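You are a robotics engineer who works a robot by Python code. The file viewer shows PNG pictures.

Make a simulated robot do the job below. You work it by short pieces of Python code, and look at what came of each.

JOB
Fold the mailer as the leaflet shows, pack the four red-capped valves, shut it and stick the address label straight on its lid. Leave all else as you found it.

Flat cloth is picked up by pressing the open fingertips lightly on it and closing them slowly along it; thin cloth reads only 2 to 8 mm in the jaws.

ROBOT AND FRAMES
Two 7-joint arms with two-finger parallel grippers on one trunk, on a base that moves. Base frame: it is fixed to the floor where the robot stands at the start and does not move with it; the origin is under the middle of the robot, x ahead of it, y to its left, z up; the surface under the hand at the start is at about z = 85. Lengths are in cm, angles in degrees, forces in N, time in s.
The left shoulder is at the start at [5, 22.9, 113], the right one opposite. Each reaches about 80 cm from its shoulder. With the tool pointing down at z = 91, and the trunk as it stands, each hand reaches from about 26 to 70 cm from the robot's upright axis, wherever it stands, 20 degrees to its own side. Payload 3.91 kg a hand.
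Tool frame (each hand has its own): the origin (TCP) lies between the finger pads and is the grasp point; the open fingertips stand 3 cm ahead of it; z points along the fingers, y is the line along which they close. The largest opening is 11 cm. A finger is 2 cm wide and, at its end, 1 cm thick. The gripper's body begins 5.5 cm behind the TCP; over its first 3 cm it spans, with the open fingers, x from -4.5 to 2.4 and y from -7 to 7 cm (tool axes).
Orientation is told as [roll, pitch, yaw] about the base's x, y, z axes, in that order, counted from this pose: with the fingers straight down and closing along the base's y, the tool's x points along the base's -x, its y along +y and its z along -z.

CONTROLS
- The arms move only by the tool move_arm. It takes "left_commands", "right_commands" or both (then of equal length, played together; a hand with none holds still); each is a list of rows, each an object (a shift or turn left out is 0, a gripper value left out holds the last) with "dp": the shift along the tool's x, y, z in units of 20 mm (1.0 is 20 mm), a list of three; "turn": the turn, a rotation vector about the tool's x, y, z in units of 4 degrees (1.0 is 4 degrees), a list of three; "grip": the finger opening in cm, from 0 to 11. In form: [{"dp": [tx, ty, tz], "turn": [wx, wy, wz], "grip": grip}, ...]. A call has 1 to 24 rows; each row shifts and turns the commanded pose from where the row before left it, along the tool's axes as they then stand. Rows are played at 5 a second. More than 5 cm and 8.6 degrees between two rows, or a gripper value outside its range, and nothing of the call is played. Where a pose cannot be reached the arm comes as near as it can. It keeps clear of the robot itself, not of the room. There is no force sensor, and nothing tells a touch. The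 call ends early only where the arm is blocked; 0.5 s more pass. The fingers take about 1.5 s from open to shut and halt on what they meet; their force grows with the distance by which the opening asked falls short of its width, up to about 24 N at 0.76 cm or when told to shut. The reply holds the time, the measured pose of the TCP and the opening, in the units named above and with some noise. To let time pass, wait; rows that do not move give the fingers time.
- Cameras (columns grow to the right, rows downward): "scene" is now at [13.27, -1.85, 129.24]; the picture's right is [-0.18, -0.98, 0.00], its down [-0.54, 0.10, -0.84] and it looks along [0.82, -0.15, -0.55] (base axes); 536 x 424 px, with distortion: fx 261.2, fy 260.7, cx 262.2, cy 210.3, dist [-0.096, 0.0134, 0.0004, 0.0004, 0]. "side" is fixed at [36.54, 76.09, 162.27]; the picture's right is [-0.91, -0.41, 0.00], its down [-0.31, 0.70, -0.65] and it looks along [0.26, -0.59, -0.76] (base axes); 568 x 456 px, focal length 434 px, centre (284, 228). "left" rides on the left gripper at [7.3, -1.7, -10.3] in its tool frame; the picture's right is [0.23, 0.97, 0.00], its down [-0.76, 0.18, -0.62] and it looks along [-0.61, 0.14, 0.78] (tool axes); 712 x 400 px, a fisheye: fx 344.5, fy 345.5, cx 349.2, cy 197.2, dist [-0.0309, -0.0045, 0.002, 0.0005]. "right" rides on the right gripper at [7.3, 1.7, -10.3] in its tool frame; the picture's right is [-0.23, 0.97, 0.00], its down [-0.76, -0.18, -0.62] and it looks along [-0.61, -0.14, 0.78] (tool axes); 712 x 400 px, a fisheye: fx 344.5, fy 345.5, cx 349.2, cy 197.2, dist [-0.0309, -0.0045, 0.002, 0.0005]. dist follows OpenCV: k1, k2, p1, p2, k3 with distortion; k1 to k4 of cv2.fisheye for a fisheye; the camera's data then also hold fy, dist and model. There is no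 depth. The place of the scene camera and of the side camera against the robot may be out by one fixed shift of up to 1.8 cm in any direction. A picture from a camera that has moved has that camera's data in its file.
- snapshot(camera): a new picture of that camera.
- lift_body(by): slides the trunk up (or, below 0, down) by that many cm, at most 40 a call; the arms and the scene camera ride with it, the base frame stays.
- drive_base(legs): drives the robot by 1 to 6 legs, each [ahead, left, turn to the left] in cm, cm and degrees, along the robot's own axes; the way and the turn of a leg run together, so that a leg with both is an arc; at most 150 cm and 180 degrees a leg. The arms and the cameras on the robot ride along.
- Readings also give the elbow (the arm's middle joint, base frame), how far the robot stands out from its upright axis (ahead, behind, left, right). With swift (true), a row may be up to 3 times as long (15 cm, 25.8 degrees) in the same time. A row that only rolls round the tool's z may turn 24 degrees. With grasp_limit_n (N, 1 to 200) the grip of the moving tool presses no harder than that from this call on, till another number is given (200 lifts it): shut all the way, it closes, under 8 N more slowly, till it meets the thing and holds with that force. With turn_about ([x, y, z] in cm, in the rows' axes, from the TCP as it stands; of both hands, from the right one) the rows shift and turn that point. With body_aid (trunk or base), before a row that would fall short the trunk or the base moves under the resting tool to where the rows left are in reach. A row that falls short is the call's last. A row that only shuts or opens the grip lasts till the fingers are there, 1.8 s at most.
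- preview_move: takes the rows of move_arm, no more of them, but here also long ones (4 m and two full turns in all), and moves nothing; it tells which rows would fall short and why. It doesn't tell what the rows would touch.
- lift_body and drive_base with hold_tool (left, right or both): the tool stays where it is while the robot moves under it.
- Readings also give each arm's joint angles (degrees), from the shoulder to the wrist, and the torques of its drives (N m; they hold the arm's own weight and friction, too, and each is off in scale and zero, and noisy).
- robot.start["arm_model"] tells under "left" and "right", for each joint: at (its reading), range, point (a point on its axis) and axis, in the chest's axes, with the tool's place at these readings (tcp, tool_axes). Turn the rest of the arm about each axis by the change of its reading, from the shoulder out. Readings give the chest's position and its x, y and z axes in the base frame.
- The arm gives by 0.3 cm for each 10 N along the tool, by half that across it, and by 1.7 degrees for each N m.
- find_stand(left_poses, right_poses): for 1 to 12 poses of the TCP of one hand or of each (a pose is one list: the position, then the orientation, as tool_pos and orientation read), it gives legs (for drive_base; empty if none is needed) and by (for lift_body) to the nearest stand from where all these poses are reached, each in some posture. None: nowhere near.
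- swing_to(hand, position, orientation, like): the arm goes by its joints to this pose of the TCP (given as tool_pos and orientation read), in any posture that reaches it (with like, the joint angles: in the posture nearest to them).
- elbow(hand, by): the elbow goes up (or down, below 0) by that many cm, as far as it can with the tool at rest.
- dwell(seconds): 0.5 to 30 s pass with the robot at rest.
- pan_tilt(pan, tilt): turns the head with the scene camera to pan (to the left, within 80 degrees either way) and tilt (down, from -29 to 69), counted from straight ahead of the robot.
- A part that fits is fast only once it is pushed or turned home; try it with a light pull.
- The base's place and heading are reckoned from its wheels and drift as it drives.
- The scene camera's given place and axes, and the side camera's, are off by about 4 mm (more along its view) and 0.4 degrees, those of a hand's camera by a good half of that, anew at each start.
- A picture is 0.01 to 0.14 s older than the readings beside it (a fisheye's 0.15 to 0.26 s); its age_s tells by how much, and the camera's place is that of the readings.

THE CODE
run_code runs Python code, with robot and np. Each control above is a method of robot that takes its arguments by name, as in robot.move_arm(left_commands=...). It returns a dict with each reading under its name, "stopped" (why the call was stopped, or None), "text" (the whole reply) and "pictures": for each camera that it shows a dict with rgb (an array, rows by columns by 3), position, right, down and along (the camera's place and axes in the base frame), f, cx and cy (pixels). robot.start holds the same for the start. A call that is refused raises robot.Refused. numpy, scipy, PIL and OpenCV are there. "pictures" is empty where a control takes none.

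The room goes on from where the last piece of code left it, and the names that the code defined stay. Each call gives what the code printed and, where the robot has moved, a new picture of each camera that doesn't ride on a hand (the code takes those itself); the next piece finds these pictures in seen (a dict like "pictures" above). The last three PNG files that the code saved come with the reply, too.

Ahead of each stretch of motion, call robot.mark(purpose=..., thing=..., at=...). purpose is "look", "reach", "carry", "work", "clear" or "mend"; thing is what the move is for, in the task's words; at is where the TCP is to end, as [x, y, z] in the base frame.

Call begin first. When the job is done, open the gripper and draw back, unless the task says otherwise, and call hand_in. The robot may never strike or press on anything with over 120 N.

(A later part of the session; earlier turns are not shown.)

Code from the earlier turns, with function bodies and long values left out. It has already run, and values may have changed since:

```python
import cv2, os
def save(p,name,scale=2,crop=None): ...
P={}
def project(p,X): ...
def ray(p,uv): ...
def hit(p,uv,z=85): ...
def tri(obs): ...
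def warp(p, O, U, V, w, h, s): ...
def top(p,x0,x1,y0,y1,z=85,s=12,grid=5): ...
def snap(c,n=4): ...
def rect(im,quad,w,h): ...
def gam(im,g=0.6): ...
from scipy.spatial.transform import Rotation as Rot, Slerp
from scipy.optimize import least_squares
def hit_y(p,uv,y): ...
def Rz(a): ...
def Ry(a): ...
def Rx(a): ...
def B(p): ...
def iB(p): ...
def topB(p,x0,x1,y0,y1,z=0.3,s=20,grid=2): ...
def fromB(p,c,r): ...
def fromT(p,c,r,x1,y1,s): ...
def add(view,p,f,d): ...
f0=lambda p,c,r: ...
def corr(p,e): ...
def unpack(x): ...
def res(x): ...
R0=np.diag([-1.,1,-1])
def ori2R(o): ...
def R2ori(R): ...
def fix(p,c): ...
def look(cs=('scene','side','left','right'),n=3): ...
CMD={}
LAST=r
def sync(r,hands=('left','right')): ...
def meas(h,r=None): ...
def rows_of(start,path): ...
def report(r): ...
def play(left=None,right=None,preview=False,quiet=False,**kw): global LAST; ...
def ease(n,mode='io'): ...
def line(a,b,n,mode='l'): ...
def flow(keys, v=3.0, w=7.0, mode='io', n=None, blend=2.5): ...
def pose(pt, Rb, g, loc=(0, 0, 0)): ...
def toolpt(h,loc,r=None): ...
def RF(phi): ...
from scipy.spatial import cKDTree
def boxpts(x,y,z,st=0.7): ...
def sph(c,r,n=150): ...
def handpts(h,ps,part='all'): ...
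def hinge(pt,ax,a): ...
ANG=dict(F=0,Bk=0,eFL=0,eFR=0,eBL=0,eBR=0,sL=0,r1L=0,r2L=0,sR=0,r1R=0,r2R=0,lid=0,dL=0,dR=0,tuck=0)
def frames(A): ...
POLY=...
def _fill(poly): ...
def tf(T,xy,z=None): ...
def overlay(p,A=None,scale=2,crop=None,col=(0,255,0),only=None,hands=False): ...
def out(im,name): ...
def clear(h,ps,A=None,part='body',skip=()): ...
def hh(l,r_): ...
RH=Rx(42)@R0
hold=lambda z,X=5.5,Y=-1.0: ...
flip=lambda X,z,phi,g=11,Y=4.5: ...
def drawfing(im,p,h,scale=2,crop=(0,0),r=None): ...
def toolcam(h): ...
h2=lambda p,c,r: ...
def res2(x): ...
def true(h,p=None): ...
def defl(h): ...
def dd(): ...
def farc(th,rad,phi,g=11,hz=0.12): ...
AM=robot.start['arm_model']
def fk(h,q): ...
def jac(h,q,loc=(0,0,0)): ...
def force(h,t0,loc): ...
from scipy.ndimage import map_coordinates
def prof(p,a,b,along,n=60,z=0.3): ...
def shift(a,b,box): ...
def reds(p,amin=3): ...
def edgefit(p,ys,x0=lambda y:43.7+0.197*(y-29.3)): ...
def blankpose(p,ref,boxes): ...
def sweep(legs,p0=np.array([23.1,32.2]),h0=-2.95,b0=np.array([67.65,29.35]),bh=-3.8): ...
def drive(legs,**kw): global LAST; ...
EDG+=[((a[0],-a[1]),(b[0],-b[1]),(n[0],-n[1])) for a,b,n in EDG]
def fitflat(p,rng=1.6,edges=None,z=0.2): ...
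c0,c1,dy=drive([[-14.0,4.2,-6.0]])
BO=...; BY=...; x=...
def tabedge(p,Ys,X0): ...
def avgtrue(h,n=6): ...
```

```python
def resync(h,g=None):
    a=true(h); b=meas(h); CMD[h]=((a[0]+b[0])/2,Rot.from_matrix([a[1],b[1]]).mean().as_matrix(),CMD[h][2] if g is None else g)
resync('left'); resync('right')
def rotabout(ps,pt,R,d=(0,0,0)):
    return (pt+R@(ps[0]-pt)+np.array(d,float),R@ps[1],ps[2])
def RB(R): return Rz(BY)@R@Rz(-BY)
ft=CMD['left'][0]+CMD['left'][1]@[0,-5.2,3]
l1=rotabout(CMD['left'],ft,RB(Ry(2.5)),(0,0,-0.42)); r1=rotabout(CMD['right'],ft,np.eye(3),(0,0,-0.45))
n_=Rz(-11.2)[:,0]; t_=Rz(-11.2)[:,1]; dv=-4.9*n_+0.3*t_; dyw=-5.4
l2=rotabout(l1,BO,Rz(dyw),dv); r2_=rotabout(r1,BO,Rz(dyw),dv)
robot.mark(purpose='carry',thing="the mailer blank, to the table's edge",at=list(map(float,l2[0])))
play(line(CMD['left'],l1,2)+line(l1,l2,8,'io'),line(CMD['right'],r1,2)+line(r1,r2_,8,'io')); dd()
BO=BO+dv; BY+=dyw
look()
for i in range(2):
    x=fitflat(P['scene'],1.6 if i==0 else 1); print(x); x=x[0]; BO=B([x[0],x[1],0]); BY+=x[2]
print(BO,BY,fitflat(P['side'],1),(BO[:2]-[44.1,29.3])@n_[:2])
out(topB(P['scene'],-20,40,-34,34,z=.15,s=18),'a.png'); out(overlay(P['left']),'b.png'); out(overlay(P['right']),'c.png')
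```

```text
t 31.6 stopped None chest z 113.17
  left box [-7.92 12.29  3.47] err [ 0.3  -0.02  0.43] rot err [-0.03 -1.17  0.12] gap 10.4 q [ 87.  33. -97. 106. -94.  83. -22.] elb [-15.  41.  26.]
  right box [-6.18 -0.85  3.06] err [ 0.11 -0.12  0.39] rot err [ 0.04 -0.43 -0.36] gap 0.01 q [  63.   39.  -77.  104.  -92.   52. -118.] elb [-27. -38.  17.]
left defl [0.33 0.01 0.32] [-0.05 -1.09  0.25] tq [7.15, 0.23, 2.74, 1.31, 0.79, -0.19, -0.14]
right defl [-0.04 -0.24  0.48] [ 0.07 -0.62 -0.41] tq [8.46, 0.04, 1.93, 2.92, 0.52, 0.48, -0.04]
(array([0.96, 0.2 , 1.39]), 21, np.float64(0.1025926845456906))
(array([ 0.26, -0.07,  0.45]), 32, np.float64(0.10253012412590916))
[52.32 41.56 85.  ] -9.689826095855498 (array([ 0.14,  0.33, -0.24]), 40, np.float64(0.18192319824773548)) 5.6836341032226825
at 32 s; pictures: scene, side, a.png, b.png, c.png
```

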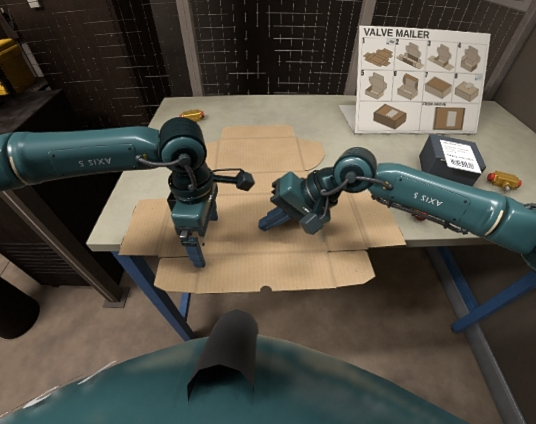

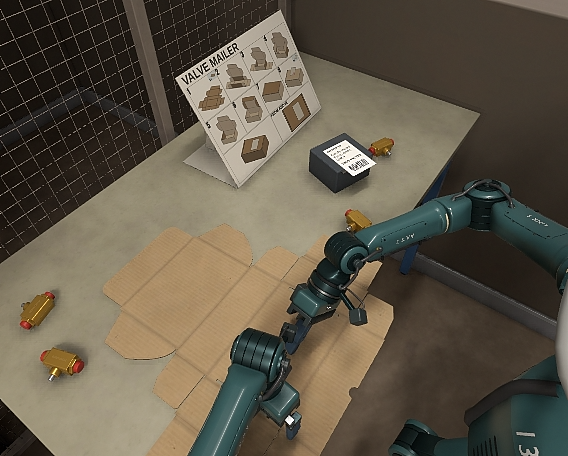

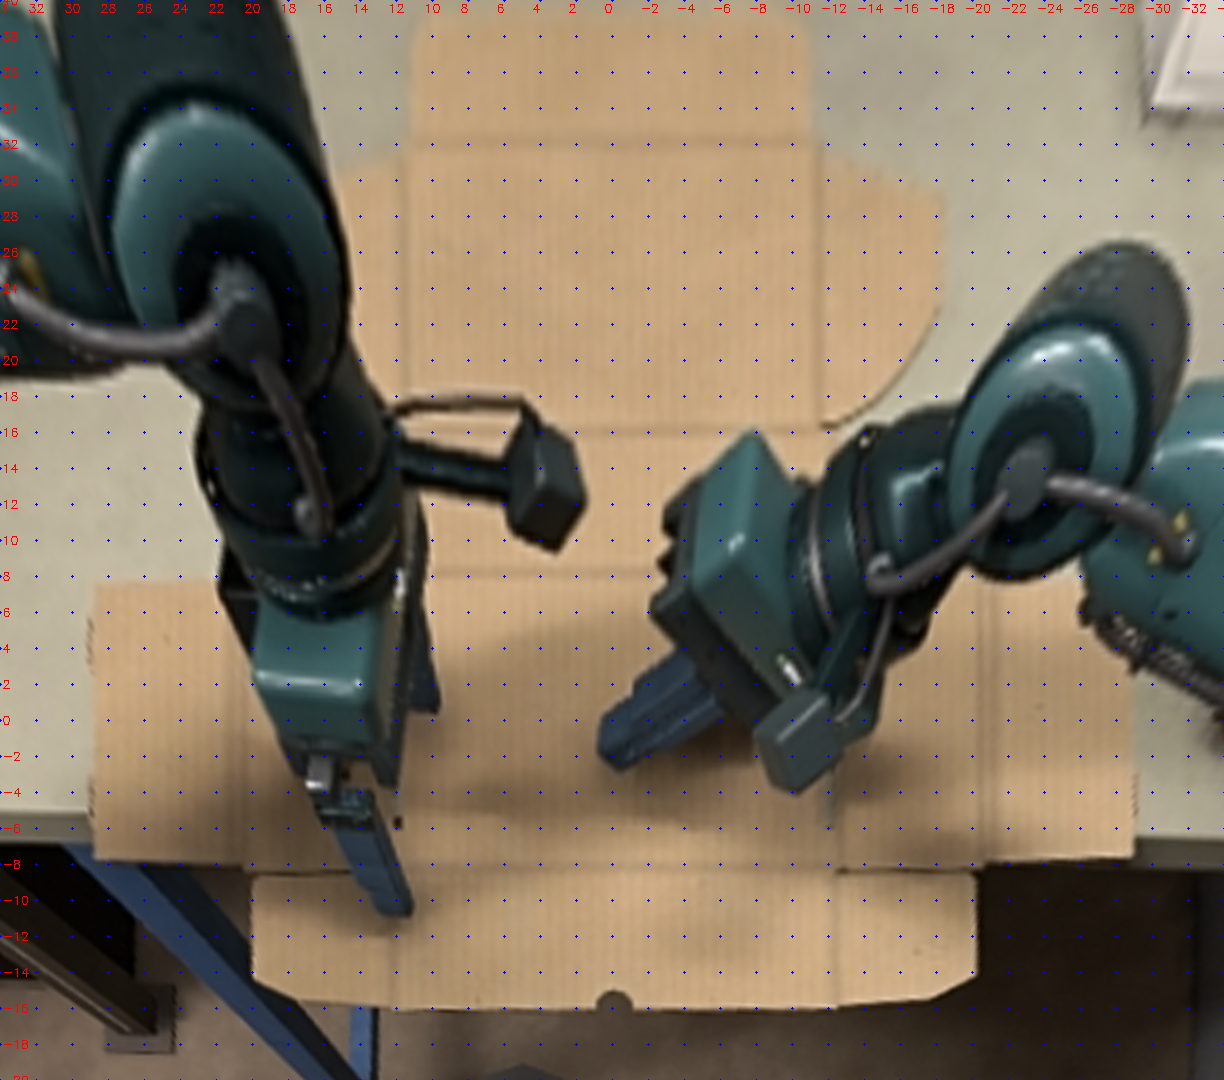

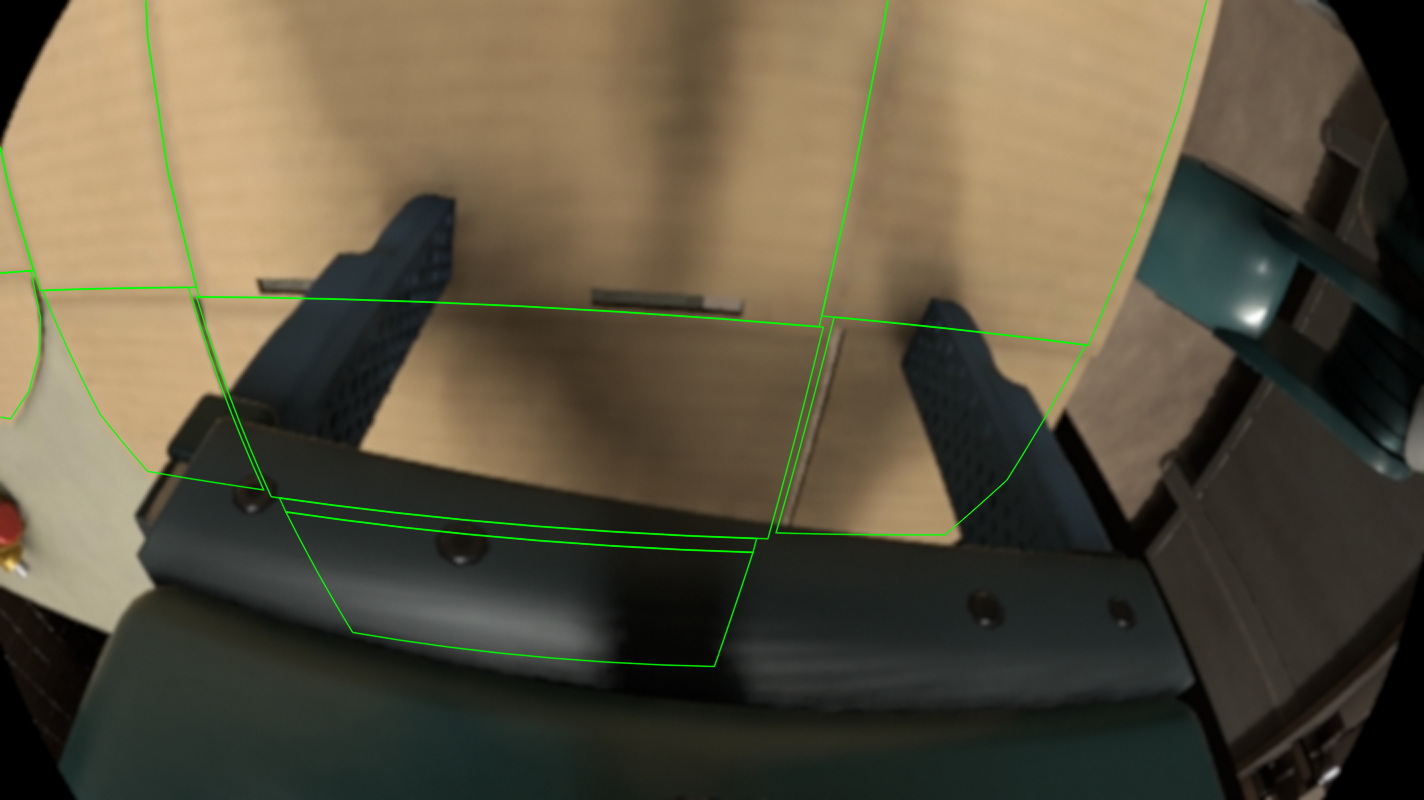

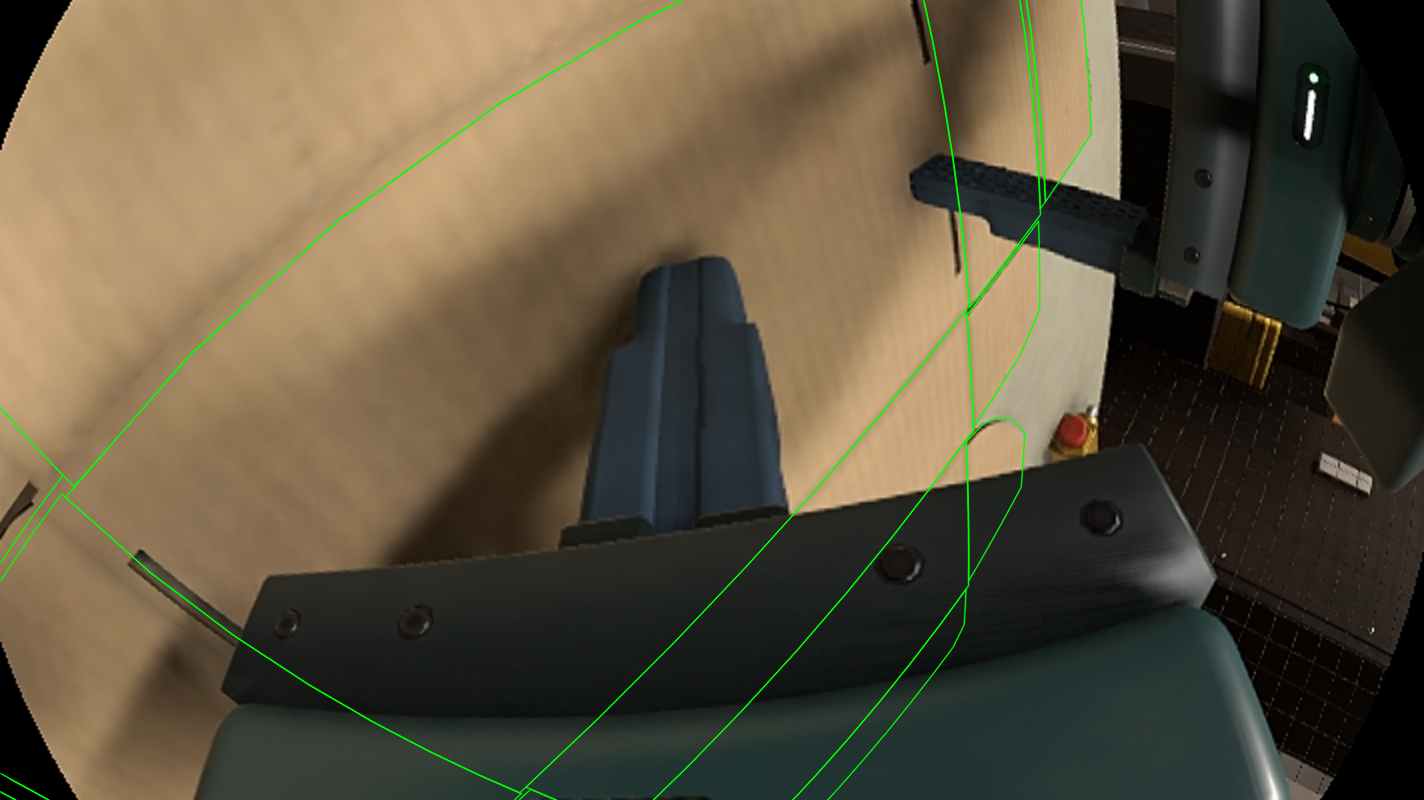

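```python
SC=1.011
POLY={k:[(x*SC,y*SC) for x,y in v] for k,v in POLY.items()}; FILL={k:_fill(v) for k,v in POLY.items()}
EDG=[((a[0]*SC,a[1]*SC),(b[0]*SC,b[1]*SC),n) for a,b,n in EDG]
HZ=0.2
XF,XL,XT,YE,YD,YS,YR1,YR2,YW=[v*SC for v in(8.1,15.85,31.6,12.15,11.4,12.45,20.2,20.9,28.55)]
ANG['beta']=0
def frames(A):
    A={**ANG,**A}
    ed=Rz(-11.2-BY)[:,1]; X0=-((BO[:2]-[44.1,29.3])@n_[:2])/np.cos(np.radians(-11.2-BY))
    T={'base':hinge([X0,0,0.05],-ed,A['beta'])}; b=T['base']
    T['F']=b@hinge([-XF,0,HZ],[0,1,0],A['F']); T['Bk']=b@hinge([XF,0,HZ],[0,-1,0],A['Bk'])
    T['lid']=T['Bk']@hinge([XL,0,HZ],[0,-1,0],A['lid']); T['tuck']=T['lid']@hinge([XT,0,HZ],[0,-1,0],A['tuck'])
    for n,s in(('L',1),('R',-1)):
        ax=[s,0,0]
        T['eF'+n]=T['F']@hinge([0,YE*s,HZ],ax,A['eF'+n]); T['eB'+n]=T['Bk']@hinge([0,YE*s,HZ],ax,A['eB'+n])
        T['d'+n]=T['lid']@hinge([0,YD*s,HZ],ax,A['d'+n])
        T['s'+n]=b@hinge([0,YS*s,HZ],ax,A['s'+n]); T['r1'+n]=T['s'+n]@hinge([0,YR1*s,HZ],ax,A['r1'+n]); T['r2'+n]=T['r1'+n]@hinge([0,YR2*s,HZ],ax,A['r2'+n])
    return T
x=fitflat(P['scene'],1); print(x); x=x[0]; BO=B([x[0],x[1],0]); BY+=x[2]
def chest(dx=0,dy=0,dz=0,dyaw=0):
    A=np.array(LAST['chest axes']).T; return np.array(LAST['chest position'])+A@[dx,dy,dz],Rz(dyaw)@A
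def ik(h,ps,q0,ch=None):
    c,A=ch or chest(); pt=A.T@(ps[0]-c); Rt=A.T@ps[1]; q=np.array(q0,float); rg=np.array(AM[h]['range'])
    for it in range(60):
        p,R,ax,pp=fk(h,q); e=np.r_[(pt-p)/100,Rot.from_matrix(Rt@R.T).as_rotvec()*.3]
        if np.linalg.norm(e)<2e-4: break
        J=np.vstack([np.cross(ax,p-pp).T/100,ax.T*.3]); free=np.ones(7)
        for _ in range(3):
            Jf=J*free; dq=np.degrees(Jf.T@np.linalg.solve(Jf@Jf.T+1e-4*np.eye(6),e))
            bad=((q<=rg[:,0])&(dq<0))|((q>=rg[:,1])&(dq>0))
            if not bad.any(): break
            free[bad]=0
        q=np.clip(q+dq/max(1,abs(dq).max()/8),rg[:,0],rg[:,1])
    return q,np.linalg.norm(e)*100,iB(c+A@pp[3]),iB(c+A@pp[5])
def armclear(el,wr,A):
    T=frames(A); t=cKDTree(np.vstack([tf(T[k],FILL[k]) for k in POLY])); L=np.linspace(el,wr,15)
    return round(float((t.query(L)[0]-np.linspace(6,4.3,15)).min()),1)
def clear(h,ps,A=None,part='body',skip=()):
    T=frames(A or {}); H=handpts(h,ps,part); t=cKDTree(H); best={}
    for k in POLY:
        if k in skip: continue
        best[k]=t.query(tf(T[k],FILL[k]))[0].min()
    k=min(best,key=best.get); W=B(H); d=(W[:,:2]-[44.1,29.3])@n_[:2]
    tb=np.where(d>0,H[:,2],np.where(H[:,2]>0,np.hypot(d,H[:,2]),-d)).min()
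    return '%s %.1f tab %.1f'%(k,best[k],tb)
def check(h,path,As=None,ch=None,every=2,skip=(),fing=True):
    q=LAST[h+'_joint angles']
    for i,ps in enumerate(path):
        q,e,el,wr=ik(h,ps,q,ch); A=(As[i] if isinstance(As,list) else As) or {}
        if i%every==0 or i==len(path)-1:
            print(i,iB(ps[0]).round(1),'body',clear(h,ps,A,'body',skip),'| fing',clear(h,ps,A,'fing',skip),'| arm',armclear(el,wr,A),'q',q.round(0),'e%.1f'%e,'el',el.round(0))
def onpanel(T,xy,Rl,g,back=0,up=0,z=HZ-0.08):
    # TCP at panel point, Rl = tool axes in the flat blank's frame
    R=T[:3,:3]@Rl; return pose(tf(T,[[xy[0],xy[1],z+up]])[0]-R[:,2]*back,R,g)
def flapR(psi,tau=0):
    z=np.array([0,-1.,0]); x=np.array([1.,0,0]); Rl=np.c_[x,np.cross(z,x),z]
    return Rx(tau)@Rz(psi)@Rl
PX,PY,PSI=23.3,15.0,15
def pinch(A,g,back=0,tau=0): return onpanel(frames(A)['dL'],(PX,PY),flapR(PSI,tau),g,back)
ch=chest(6)
A25=dict(beta=25)
Lp=flow([CMD['left'],pose([-1,21,13],Rx(-25)@Rz(90)@R0,8),pose([13,27,17],Rz(10)@Rx(-62)@Rz(115)@R0,6),pinch(A25,4,9,8)],v=3.5)
print(len(Lp)); check('left',Lp,A25,ch)
As=[dict(beta=25*(1-t),Bk=55*t,lid=-10*t) for t in np.linspace(0,1,4)]+[dict(Bk=a,lid=b) for a,b in((75,-15),(95,-20),(115,-25))]
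print('sweep'); check('left',Lp+[pinch(A,0.2) for A in As],[A25]*len(Lp)+As,ch,every=1,skip=()) if False else None
q=LAST['left_joint angles']
for ps in Lp: q=ik('left',ps,q,ch)[0]
for A in As:
    ps=pinch(A,.2); q,e,el,wr=ik('left',ps,q,ch); print(A,iB(ps[0]),clear('left',ps,A),armclear(el,wr,A),q.round(0),round(e,1),el.round(0),wr.round(0))
for ro,pi,X,Y in[(42,-25,1.5,0),(35,-25,1.5,0),(35,-30,2,0),(30,-30,2,0)]:
    H=pose([X,Y,.2],Ry(pi)@Rx(ro)@R0,0,(1,-1,3)); print(ro,pi,clear('right',H,dict(Bk=118,lid=-15)),clear('right',H,dict(Bk=118,lid=-15),'fing',skip=['base']),clear('right',H,dict(beta=25)))
```

```text
(array([ 0.04, -0.01,  0.35]), 31, np.float64(0.05120549574413888))
23
0 [-5.  11.8  3.6] body sL 4.4 tab 8.7 | fing base 0.1 tab 0.3 | arm 15.5 q [ 86.  38. -97. 119. -95.  82. -13.] e0.0 el [-9. 42. 26.]
2 [-4.1 14.1  5.9] body sL 6.0 tab 10.6 | fing base 0.1 tab 2.6 | arm 17.1 q [ 87.  46. -94. 121. -91.  80. -18.] e0.0 el [-12.  45.  27.]
4 [-2.4 17.9  9.8] body r2L 8.6 tab 13.7 | fing sL 2.4 tab 6.6 | arm 19.7 q [ 88.  58. -88. 121. -82.  76. -28.] e0.0 el [-16.  50.  28.]
6 [ 0.2 21.5 13.3] body r2L 10.5 tab 15.9 | fing r1L 4.7 tab 10.1 | arm 21.2 q [ 87.  67. -83. 115. -71.  73. -39.] e0.0 el [-20.  52.  28.]
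8 [ 4.1 23.2 14.5] body r2L 10.4 tab 15.3 | fing eBL 4.8 tab 11.0 | arm 20.5 q [ 85.  68. -81. 105. -61.  69. -43.] e0.0 el [-21.  53.  27.]
10 [ 7.9 24.8 15.6] body r2L 10.8 tab 14.6 | fing eBL 5.6 tab 11.9 | arm 20.6 q [ 82.  67. -79.  94. -51.  67. -47.] e0.0 el [-20.  52.  26.]
12 [11.8 26.5 16.6] body r2L 11.7 tab 13.9 | fing eBL 7.6 tab 12.9 | arm 21.0 q [ 79.  64. -77.  84. -41.  66. -49.] e0.0 el [-19.  52.  26.]
14 [13.9 26.4 16.1] body r2L 10.8 tab 11.7 | fing dL 6.8 tab 12.3 | arm 19.4 q [ 75.  61. -76.  77. -32.  64. -47.] e0.0 el [-18.  51.  24.]
16 [15.3 25.5 14.8] body r2L 9.2 tab 9.0 | fing dL 5.2 tab 11.0 | arm 16.7 q [ 70.  58. -75.  73. -23.  63. -45.] e0.0 el [-17.  50.  23.]
18 [16.6 24.6 13.5] body r2L 8.2 tab 6.7 | fing dL 3.9 tab 9.7 | arm 14.1 q [ 65.  55. -73.  69. -15.  61. -42.] e0.0 el [-17.  49.  21.]
20 [17.6 24.  12.6] body r2L 7.6 tab 5.4 | fing dL 3.2 tab 8.9 | arm 12.3 q [ 62.  53. -72.  67.  -9.  59. -41.] e0.0 el [-16.  48.  19.]
22 [18.  23.7 12.2] body r2L 7.3 tab 4.8 | fing dL 3.0 tab 8.5 | arm 11.4 q [ 61.  52. -72.  67.  -7.  59. -40.] e0.0 el [-16.  48.  19.]
sweep
{'beta': np.float64(25.0), 'Bk': np.float64(0.0), 'lid': np.float64(-0.0)} [20.6  15.09 12.17] dL 2.1 tab 3.4 4.8 [ 61.  38. -70.  58.  -4.  59. -42.] 0.0 [-12.  42.  16.] [16. 33. 10.]
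{'beta': np.float64(16.666666666666668), 'Bk': np.float64(18.333333333333332), 'lid': np.float64(-3.333333333333333)} [20.24 15.08 12.29] dL 2.1 tab 3.2 5.4 [ 60.  38. -68.  58.  -5.  60. -48.] 0.0 [-12.  42.  16.] [16. 33. 10.]
{'beta': np.float64(8.333333333333334), 'Bk': np.float64(36.666666666666664), 'lid': np.float64(-6.666666666666666)} [19.32 15.05 12.13] dL 2.1 tab 2.8 6.1 [ 58.  38. -66.  59.  -5.  61. -55.] 0.0 [-13.  42.  15.] [15. 33.  9.]
{'beta': np.float64(0.0), 'Bk': np.float64(55.0), 'lid': np.float64(-10.0)} [17.88 15.   11.71] dL 2.1 tab 2.2 6.5 [ 55.  39. -64.  62.  -6.  61. -62.] 0.0 [-14.  43.  15.] [14. 33.  8.]
{'Bk': 75, 'lid': -15} [13.92 15.   14.03] dL 2.1 tab 4.3 7.0 [ 51.  45. -60.  74.  -7.  59. -75.] 0.0 [-16.  45.  14.] [11. 33. 10.]
{'Bk': 95, 'lid': -20} [ 9.47 15.   15.01] dL 2.1 tab 4.8 6.7 [ 45.  49. -55.  85.  -7.  58. -89.] 0.0 [-18.  47.  14.] [ 8. 33. 10.]
{'Bk': 115, 'lid': -25} [ 4.96 15.   14.58] dL 2.1 tab 4.2 6.2 [  38.   52.  -51.   92.   -9.   60. -104.] 0.0 [-21.  48.  13.] [ 5. 33. 10.]
42 -25 dR 0.2 tab 2.3 lid 3.7 tab 0.2 base 0.3 tab 2.3
35 -25 Bk 0.2 tab 3.3 Bk 3.7 tab 0.2 base 0.9 tab 3.3
35 -30 Bk 0.2 tab 3.0 Bk 3.5 tab 0.2 base 0.6 tab 3.0
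30 -30 lid 0.2 tab 3.7 Bk 3.5 tab 0.2 base 1.3 tab 3.7
at 32 s; pictures: none, as the robot has not moved
```

```python
robot.mark(purpose='reach',thing="the mailer's lid and back wall",at=list(map(float,pinch(A25,4,9,8)[0])))
c0,c1,dy=drive([[6,0,0]],hold_tool='both'); dd()
resync('left'); resync('right')
def saw(beta,up=0,X=-10.0):
    return pose(tf(frames(dict(beta=beta))['base'],[[X,-1.5,HZ+up]])[0],RH,0,(-1,-1,3))
up=lambda ps,d:(ps[0]+[0,0,d],ps[1],ps[2])
Lp=flow([CMD['left'],up(CMD['left'],3),pose([-1,21,13],Rx(-25)@Rz(90)@R0,8),pose([13,27,17],Rz(10)@Rx(-62)@Rz(115)@R0,6),pinch(A25,4.5,8,8)],v=3.5,blend=2)
Rp=flow([CMD['right'],up(CMD['right'],2.0),saw(0,2.0),saw(0,0.7)],v=1.6,blend=1)
print(len(Lp),len(Rp),min(hh(a,Rp[min(i,len(Rp)-1)]) for i,a in enumerate(Lp)))
r=play(Lp,Rp,preview=True)
```

```text
['t: 33.3', 'left_tool_pos: [49.15, 53.52, 88.45]'] [12.07, 50.79, -11.8] [ 11.98  50.8  113.17] -0.08764131846693993
t 33.3 stopped None chest z 113.28
  left box [-5.11 11.3   3.45] err [0.17 0.01 0.41] rot err [ 0.16 -0.99  0.32] gap 10.38 q [ 86.  36. -97. 119. -96.  84. -11.] elb [-8. 41. 26.]
  right box [-2.65 -1.75  3.12] err [-0.04 -0.11  0.45] rot err [ 0.11 -0.13 -0.26] gap 0.01 q [  61.   44.  -78.  118. -101.   50. -108.] elb [-17. -42.  17.]
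left defl [ 0.21 -0.04  0.31] [ 0.04 -0.89  0.33] tq [6.5, -1.07, 3.18, 0.38, 0.35, -0.61, -0.18]
right defl [-0.12 -0.03  0.32] [ 0.15 -0.27 -0.18] tq [7.57, 1.53, 2.31, 1.46, 0.05, 0.26, -0.22]
24 10 2.4
every row is in reach
at 33 s; pictures: scene, side
```

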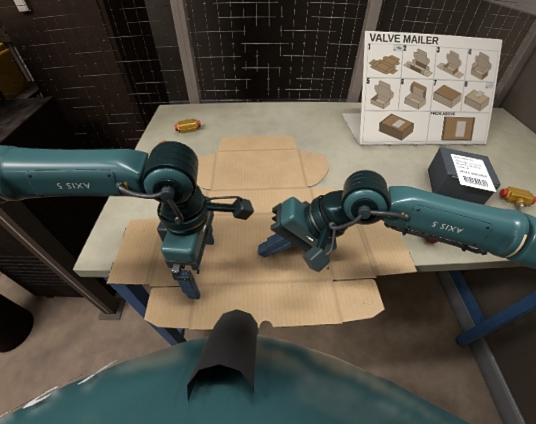

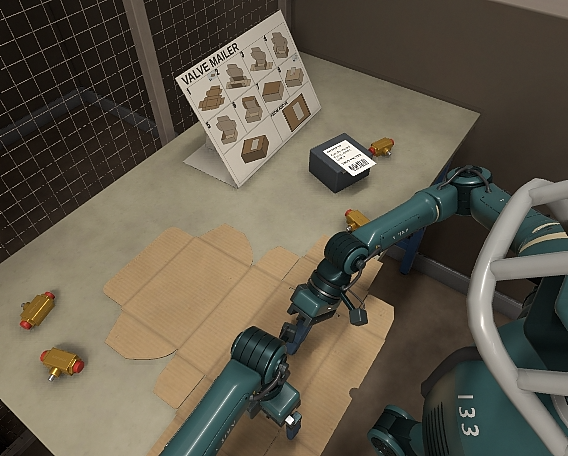

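```python
robot.mark(purpose='reach',thing="the mailer's lid flap",at=list(map(float,Lp[-1][0])))
play(Lp,Rp); dd(); look()
x=fitflat(P['scene'],1); print(x,fitflat(P['side'],1))
out(overlay(P['scene']),'a.png'); out(overlay(P['left']),'b.png'); out(overlay(P['right']),'c.png')
```

```text
t 39.0 stopped None chest z 113.09
  left box [18.38 22.65 12.15] err [ 0.08 -0.1  -0.01] rot err [ 0.11 -0.26 -0.23] gap 4.57 q [ 59.  51. -68.  66. -10.  58. -38.] elb [-16.  47.  18.]
  right box [-10.84  -2.86   3.75] err [ 0.16 -0.09 -0.05] rot err [ 0.   -0.   -0.06] gap 0.01 q [  59.   51.  -79.  132. -102.   52. -108.] elb [-20. -44.  17.]
left defl [ 0.04 -0.04  0.11] [-0.04 -0.12 -0.28] tq [12.05, 4.07, 5.84, 2.07, 0.75, -0.01, -0.03]
right defl [ 0.05 -0.01 -0.11] [ 0.09 -0.24 -0.07] tq [8.83, 1.24, 4.82, 2.58, 0.14, -0.56, -0.11]
(array([-0.14, -0.08,  0.03]), 43, np.float64(0.04586839860901411)) (array([-0.23,  0.35, -0.64]), 40, np.float64(0.03944364776530805))
at 39 s; pictures: scene, side, a.png, b.png, c.png
```

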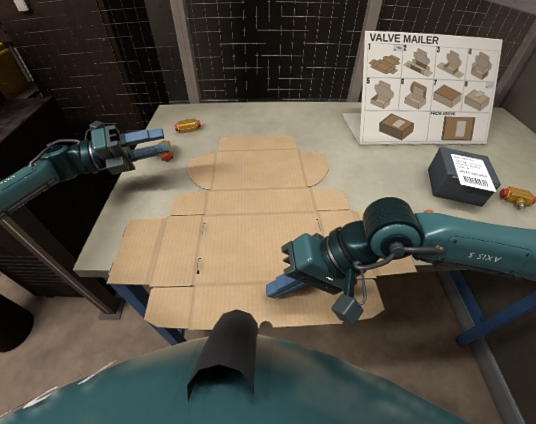

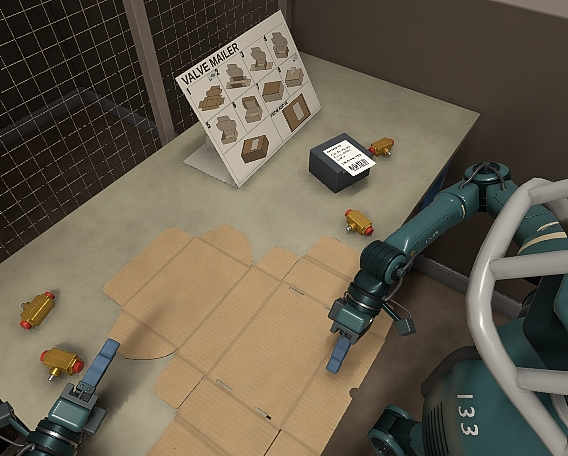

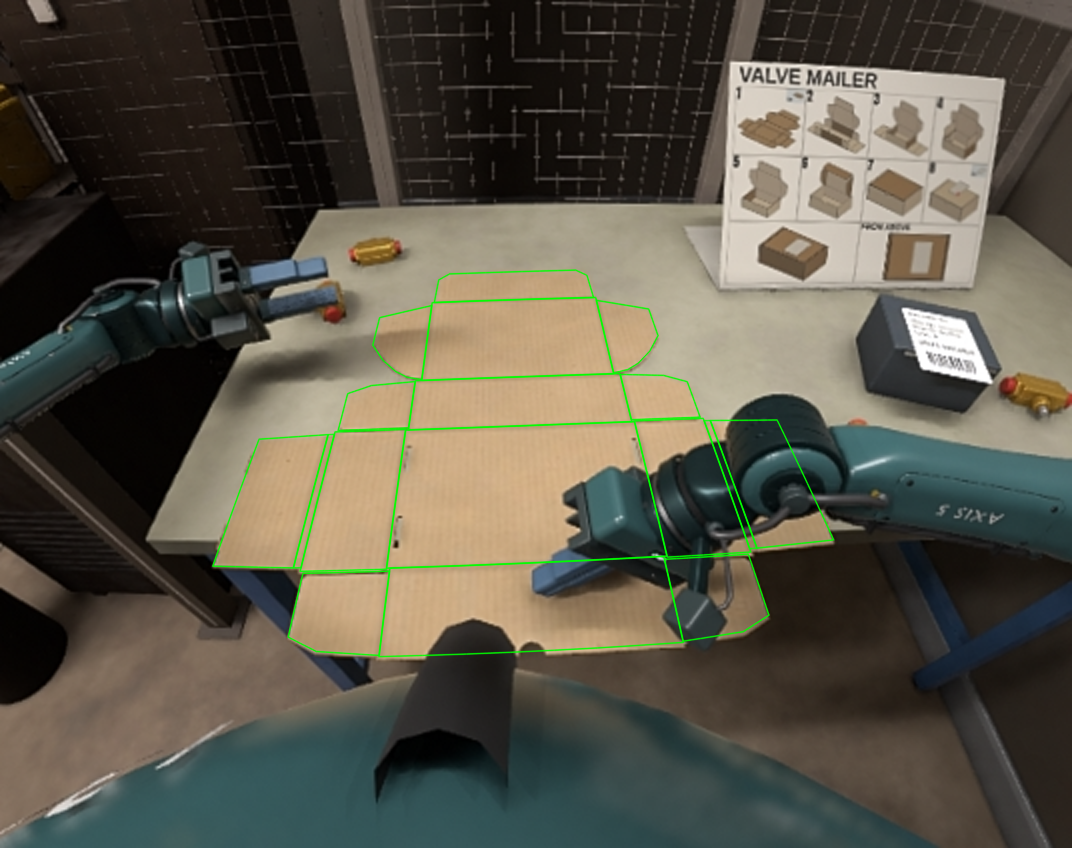

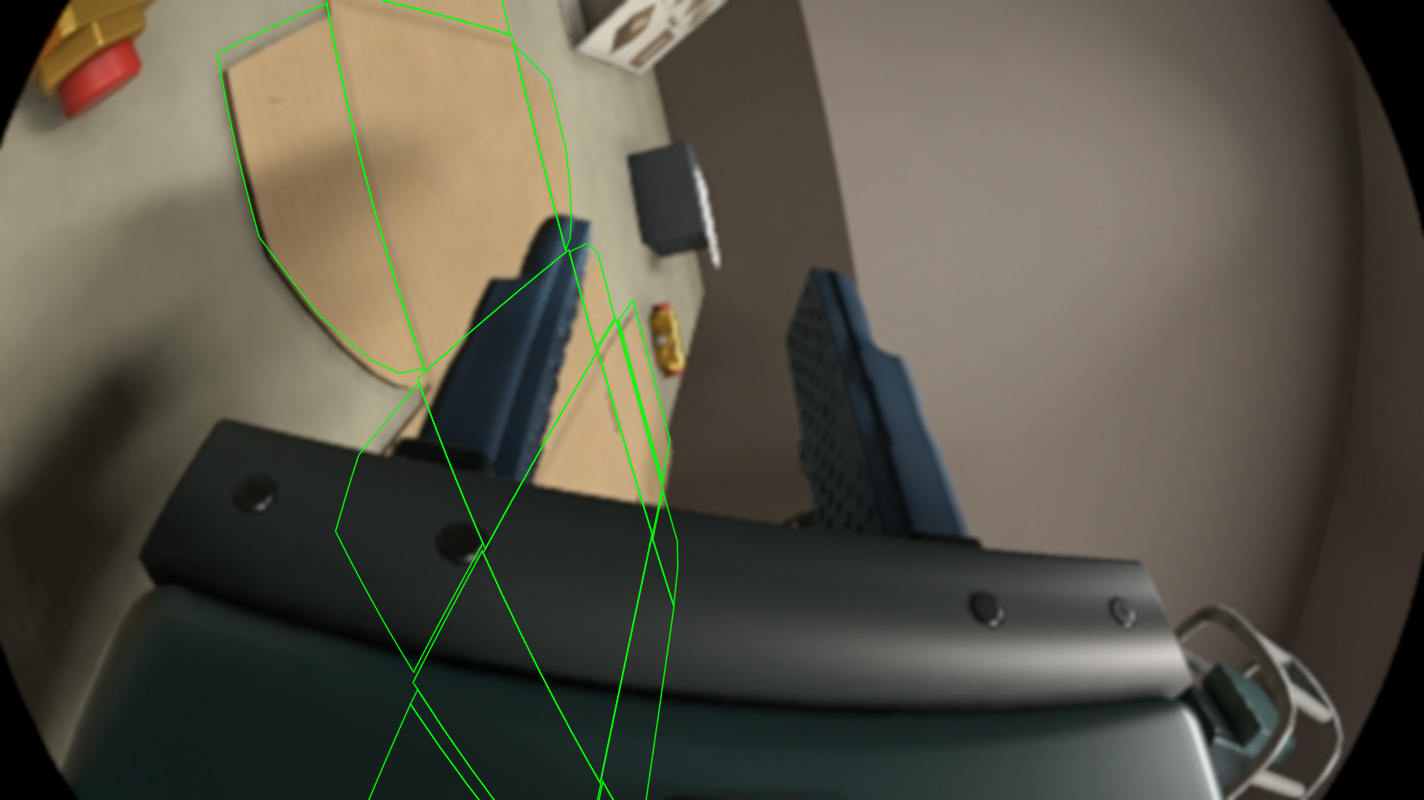

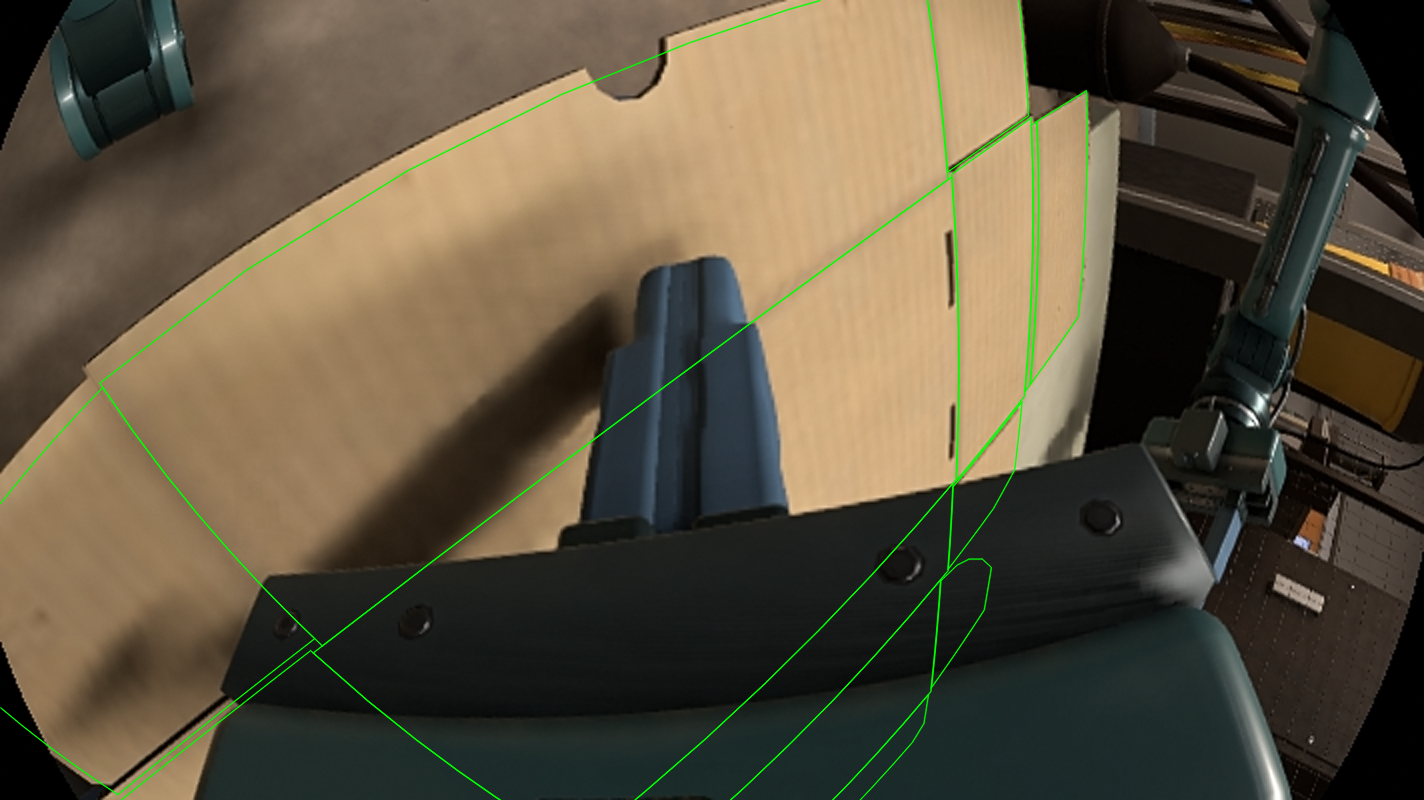

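```python
BO=B([-0.3,0,0]); EDGE0=np.array([44.1,29.3])-0.2*n_[:2]
Rp=[saw(0,0.2)]+[saw(b,-0.2) for b in(1,4,9,14,19,23,25)]
robot.mark(purpose='work',thing="tip the mailer blank to raise its lid",at=list(map(float,Rp[-1][0])))
play(None,Rp); dd(); look()
out(overlay(P['scene'],A25),'a.png'); out(overlay(P['left'],A25),'b.png'); out(overlay(P['side'],A25),'c.png')
```

```text
t 40.9 stopped None chest z 113.09
  left box [18.62 22.65 12.18] err [ 0.03 -0.1   0.02] rot err [ 0.11 -0.26 -0.23] gap 4.57 q [ 59.  51. -68.  67. -10.  58. -38.] elb [-16.  47.  18.]
  right box [-10.67  -2.81   0.85] err [-0.12 -0.03 -0.14] rot err [-0.    0.1   0.04] gap 0.01 q [  55.   50.  -81.  129. -104.   49. -111.] elb [-21. -44.  16.]
left defl [-0.01 -0.03  0.14] [-0.04 -0.14 -0.29] tq [11.69, 4.6, 6.01, 1.71, 0.8, 0.15, -0.07]
right defl [ 0.06 -0.1  -0.12] [0.13 0.04 0.11] tq [8.95, 1.66, 4.54, 1.89, -0.35, -0.47, -0.16]
at 41 s; pictures: scene, side, a.png, b.png, c.png
```

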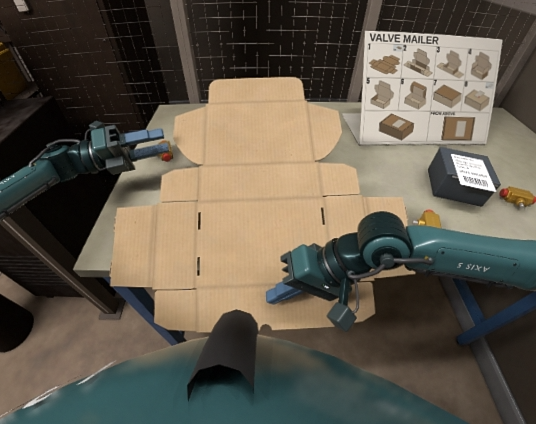

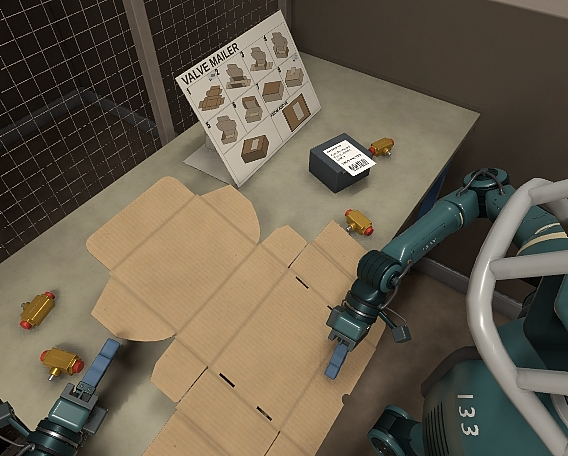

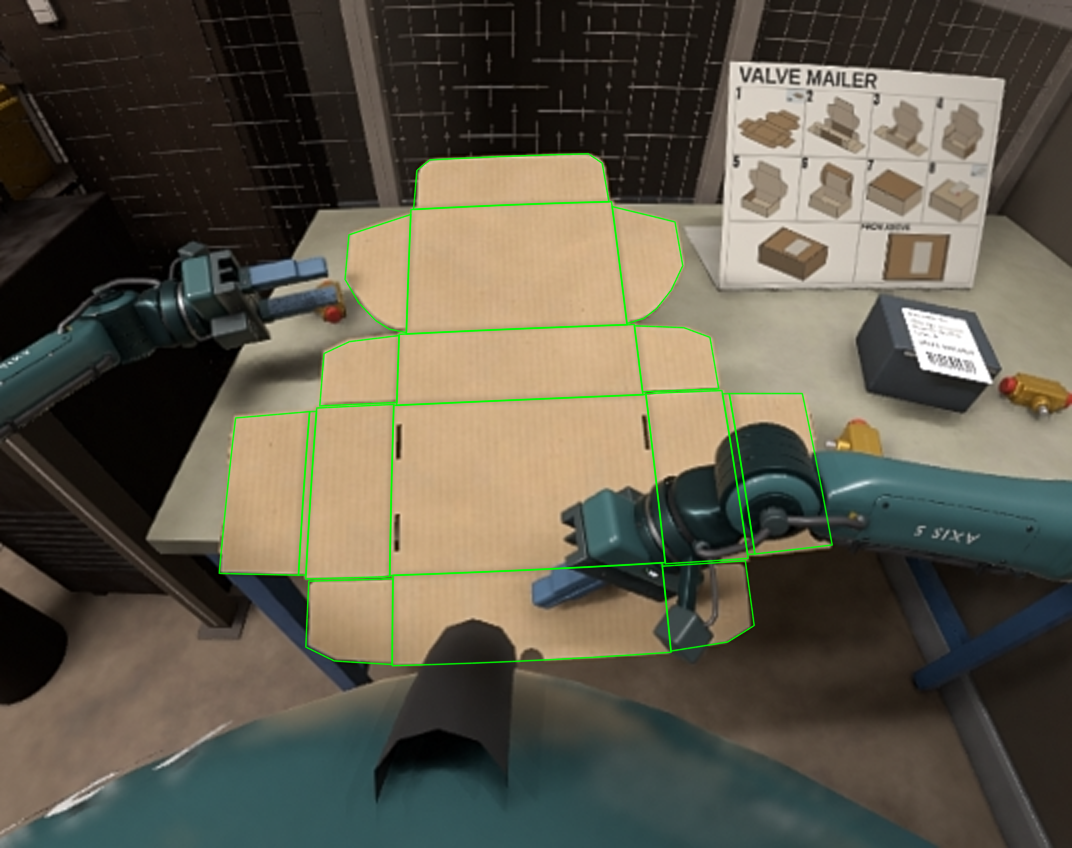

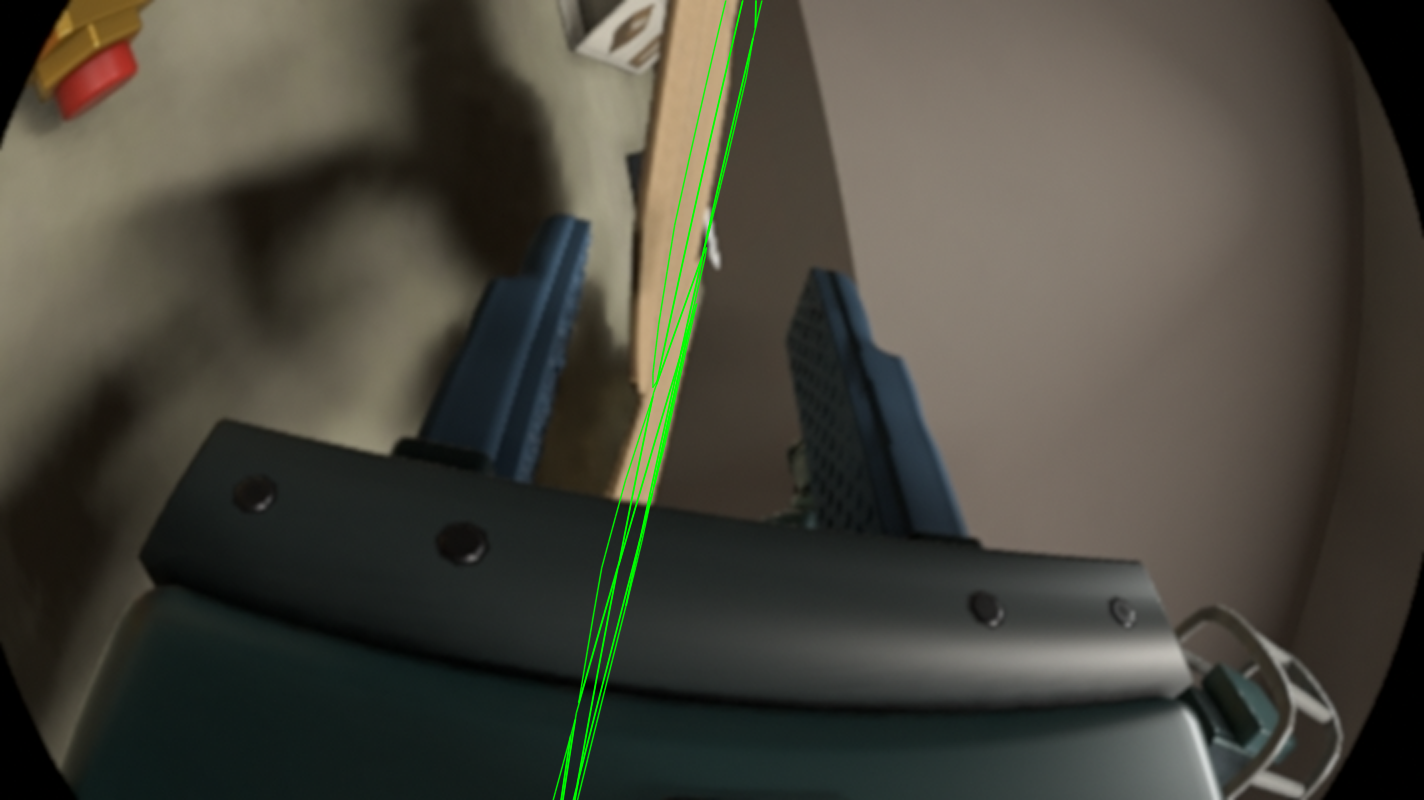

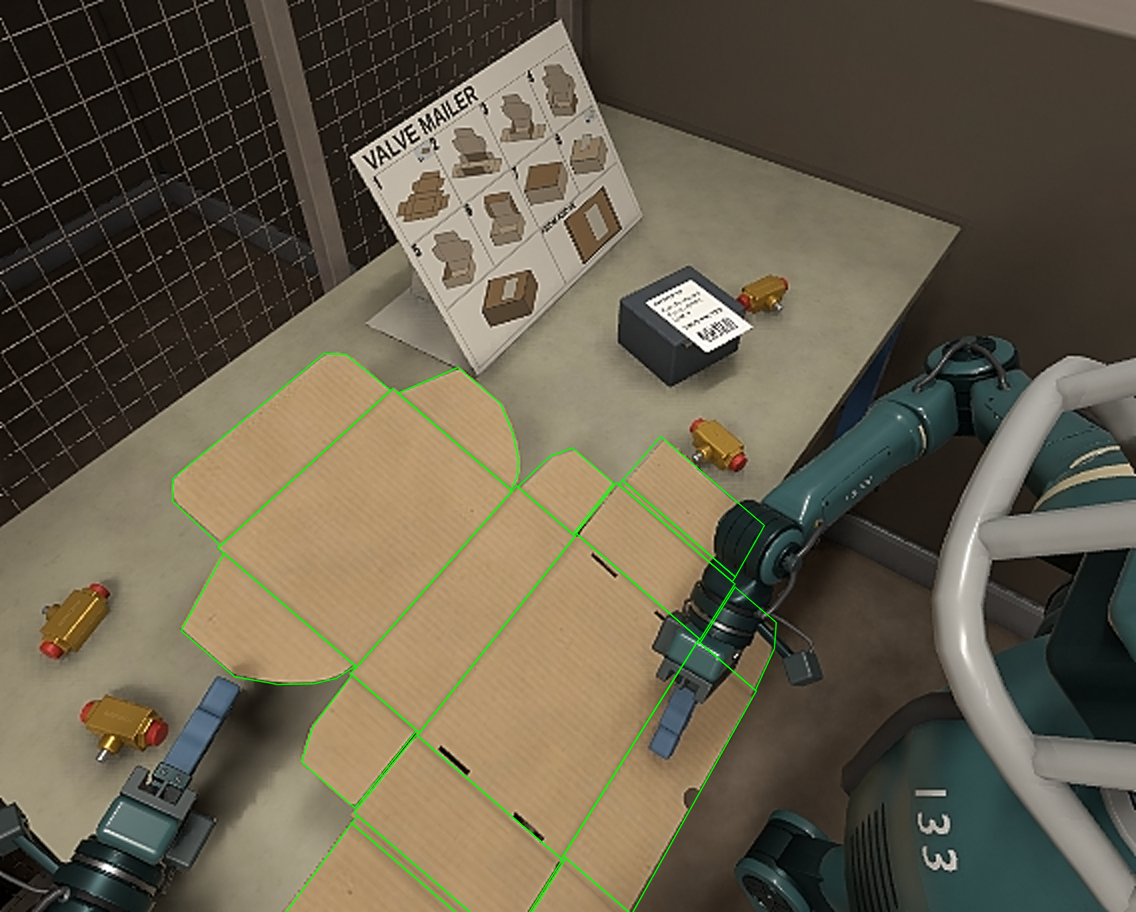

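```python
A1=dict(beta=25,Bk=-1,lid=-1)
Lp=flow([CMD['left'],pinch(A1,3.8,3,4),pinch(A1,3.0,0,2)],v=2.0,blend=1.5)
robot.mark(purpose='reach',thing="the mailer's lid flap",at=list(map(float,Lp[-1][0])))
play(Lp+[pinch(A1,0,0,2)]); dd(); look()
out(overlay(P['scene'],A1),'a.png'); out(overlay(P['left'],A1),'b.png')
```

```text
t 43.4 stopped None chest z 113.1
  left box [20.61 15.   11.72] err [-0.17 -0.08  0.03] rot err [-0.01  0.26  0.05] gap 0.21 q [ 60.  39. -70.  61.  -7.  56. -38.] elb [-12.  42.  16.]
  right box [-10.62  -2.9    1.07] err [-0.06 -0.12  0.08] rot err [0.1  0.1  0.14] gap 0.01 q [  56.   50.  -81.  129. -104.   49. -111.] elb [-20. -44.  16.]
left defl [-0.   -0.25 -0.05] [-0.15  0.33 -0.03] tq [13.25, 3.29, 4.92, 2.24, 0.7, 0.11, -0.06]
right defl [ 0.04 -0.   -0.09] [ 0.15 -0.04  0.16] tq [9.05, 2.51, 4.6, 1.3, -0.44, -0.39, -0.14]
at 43 s; pictures: scene, side, a.png, b.png
```

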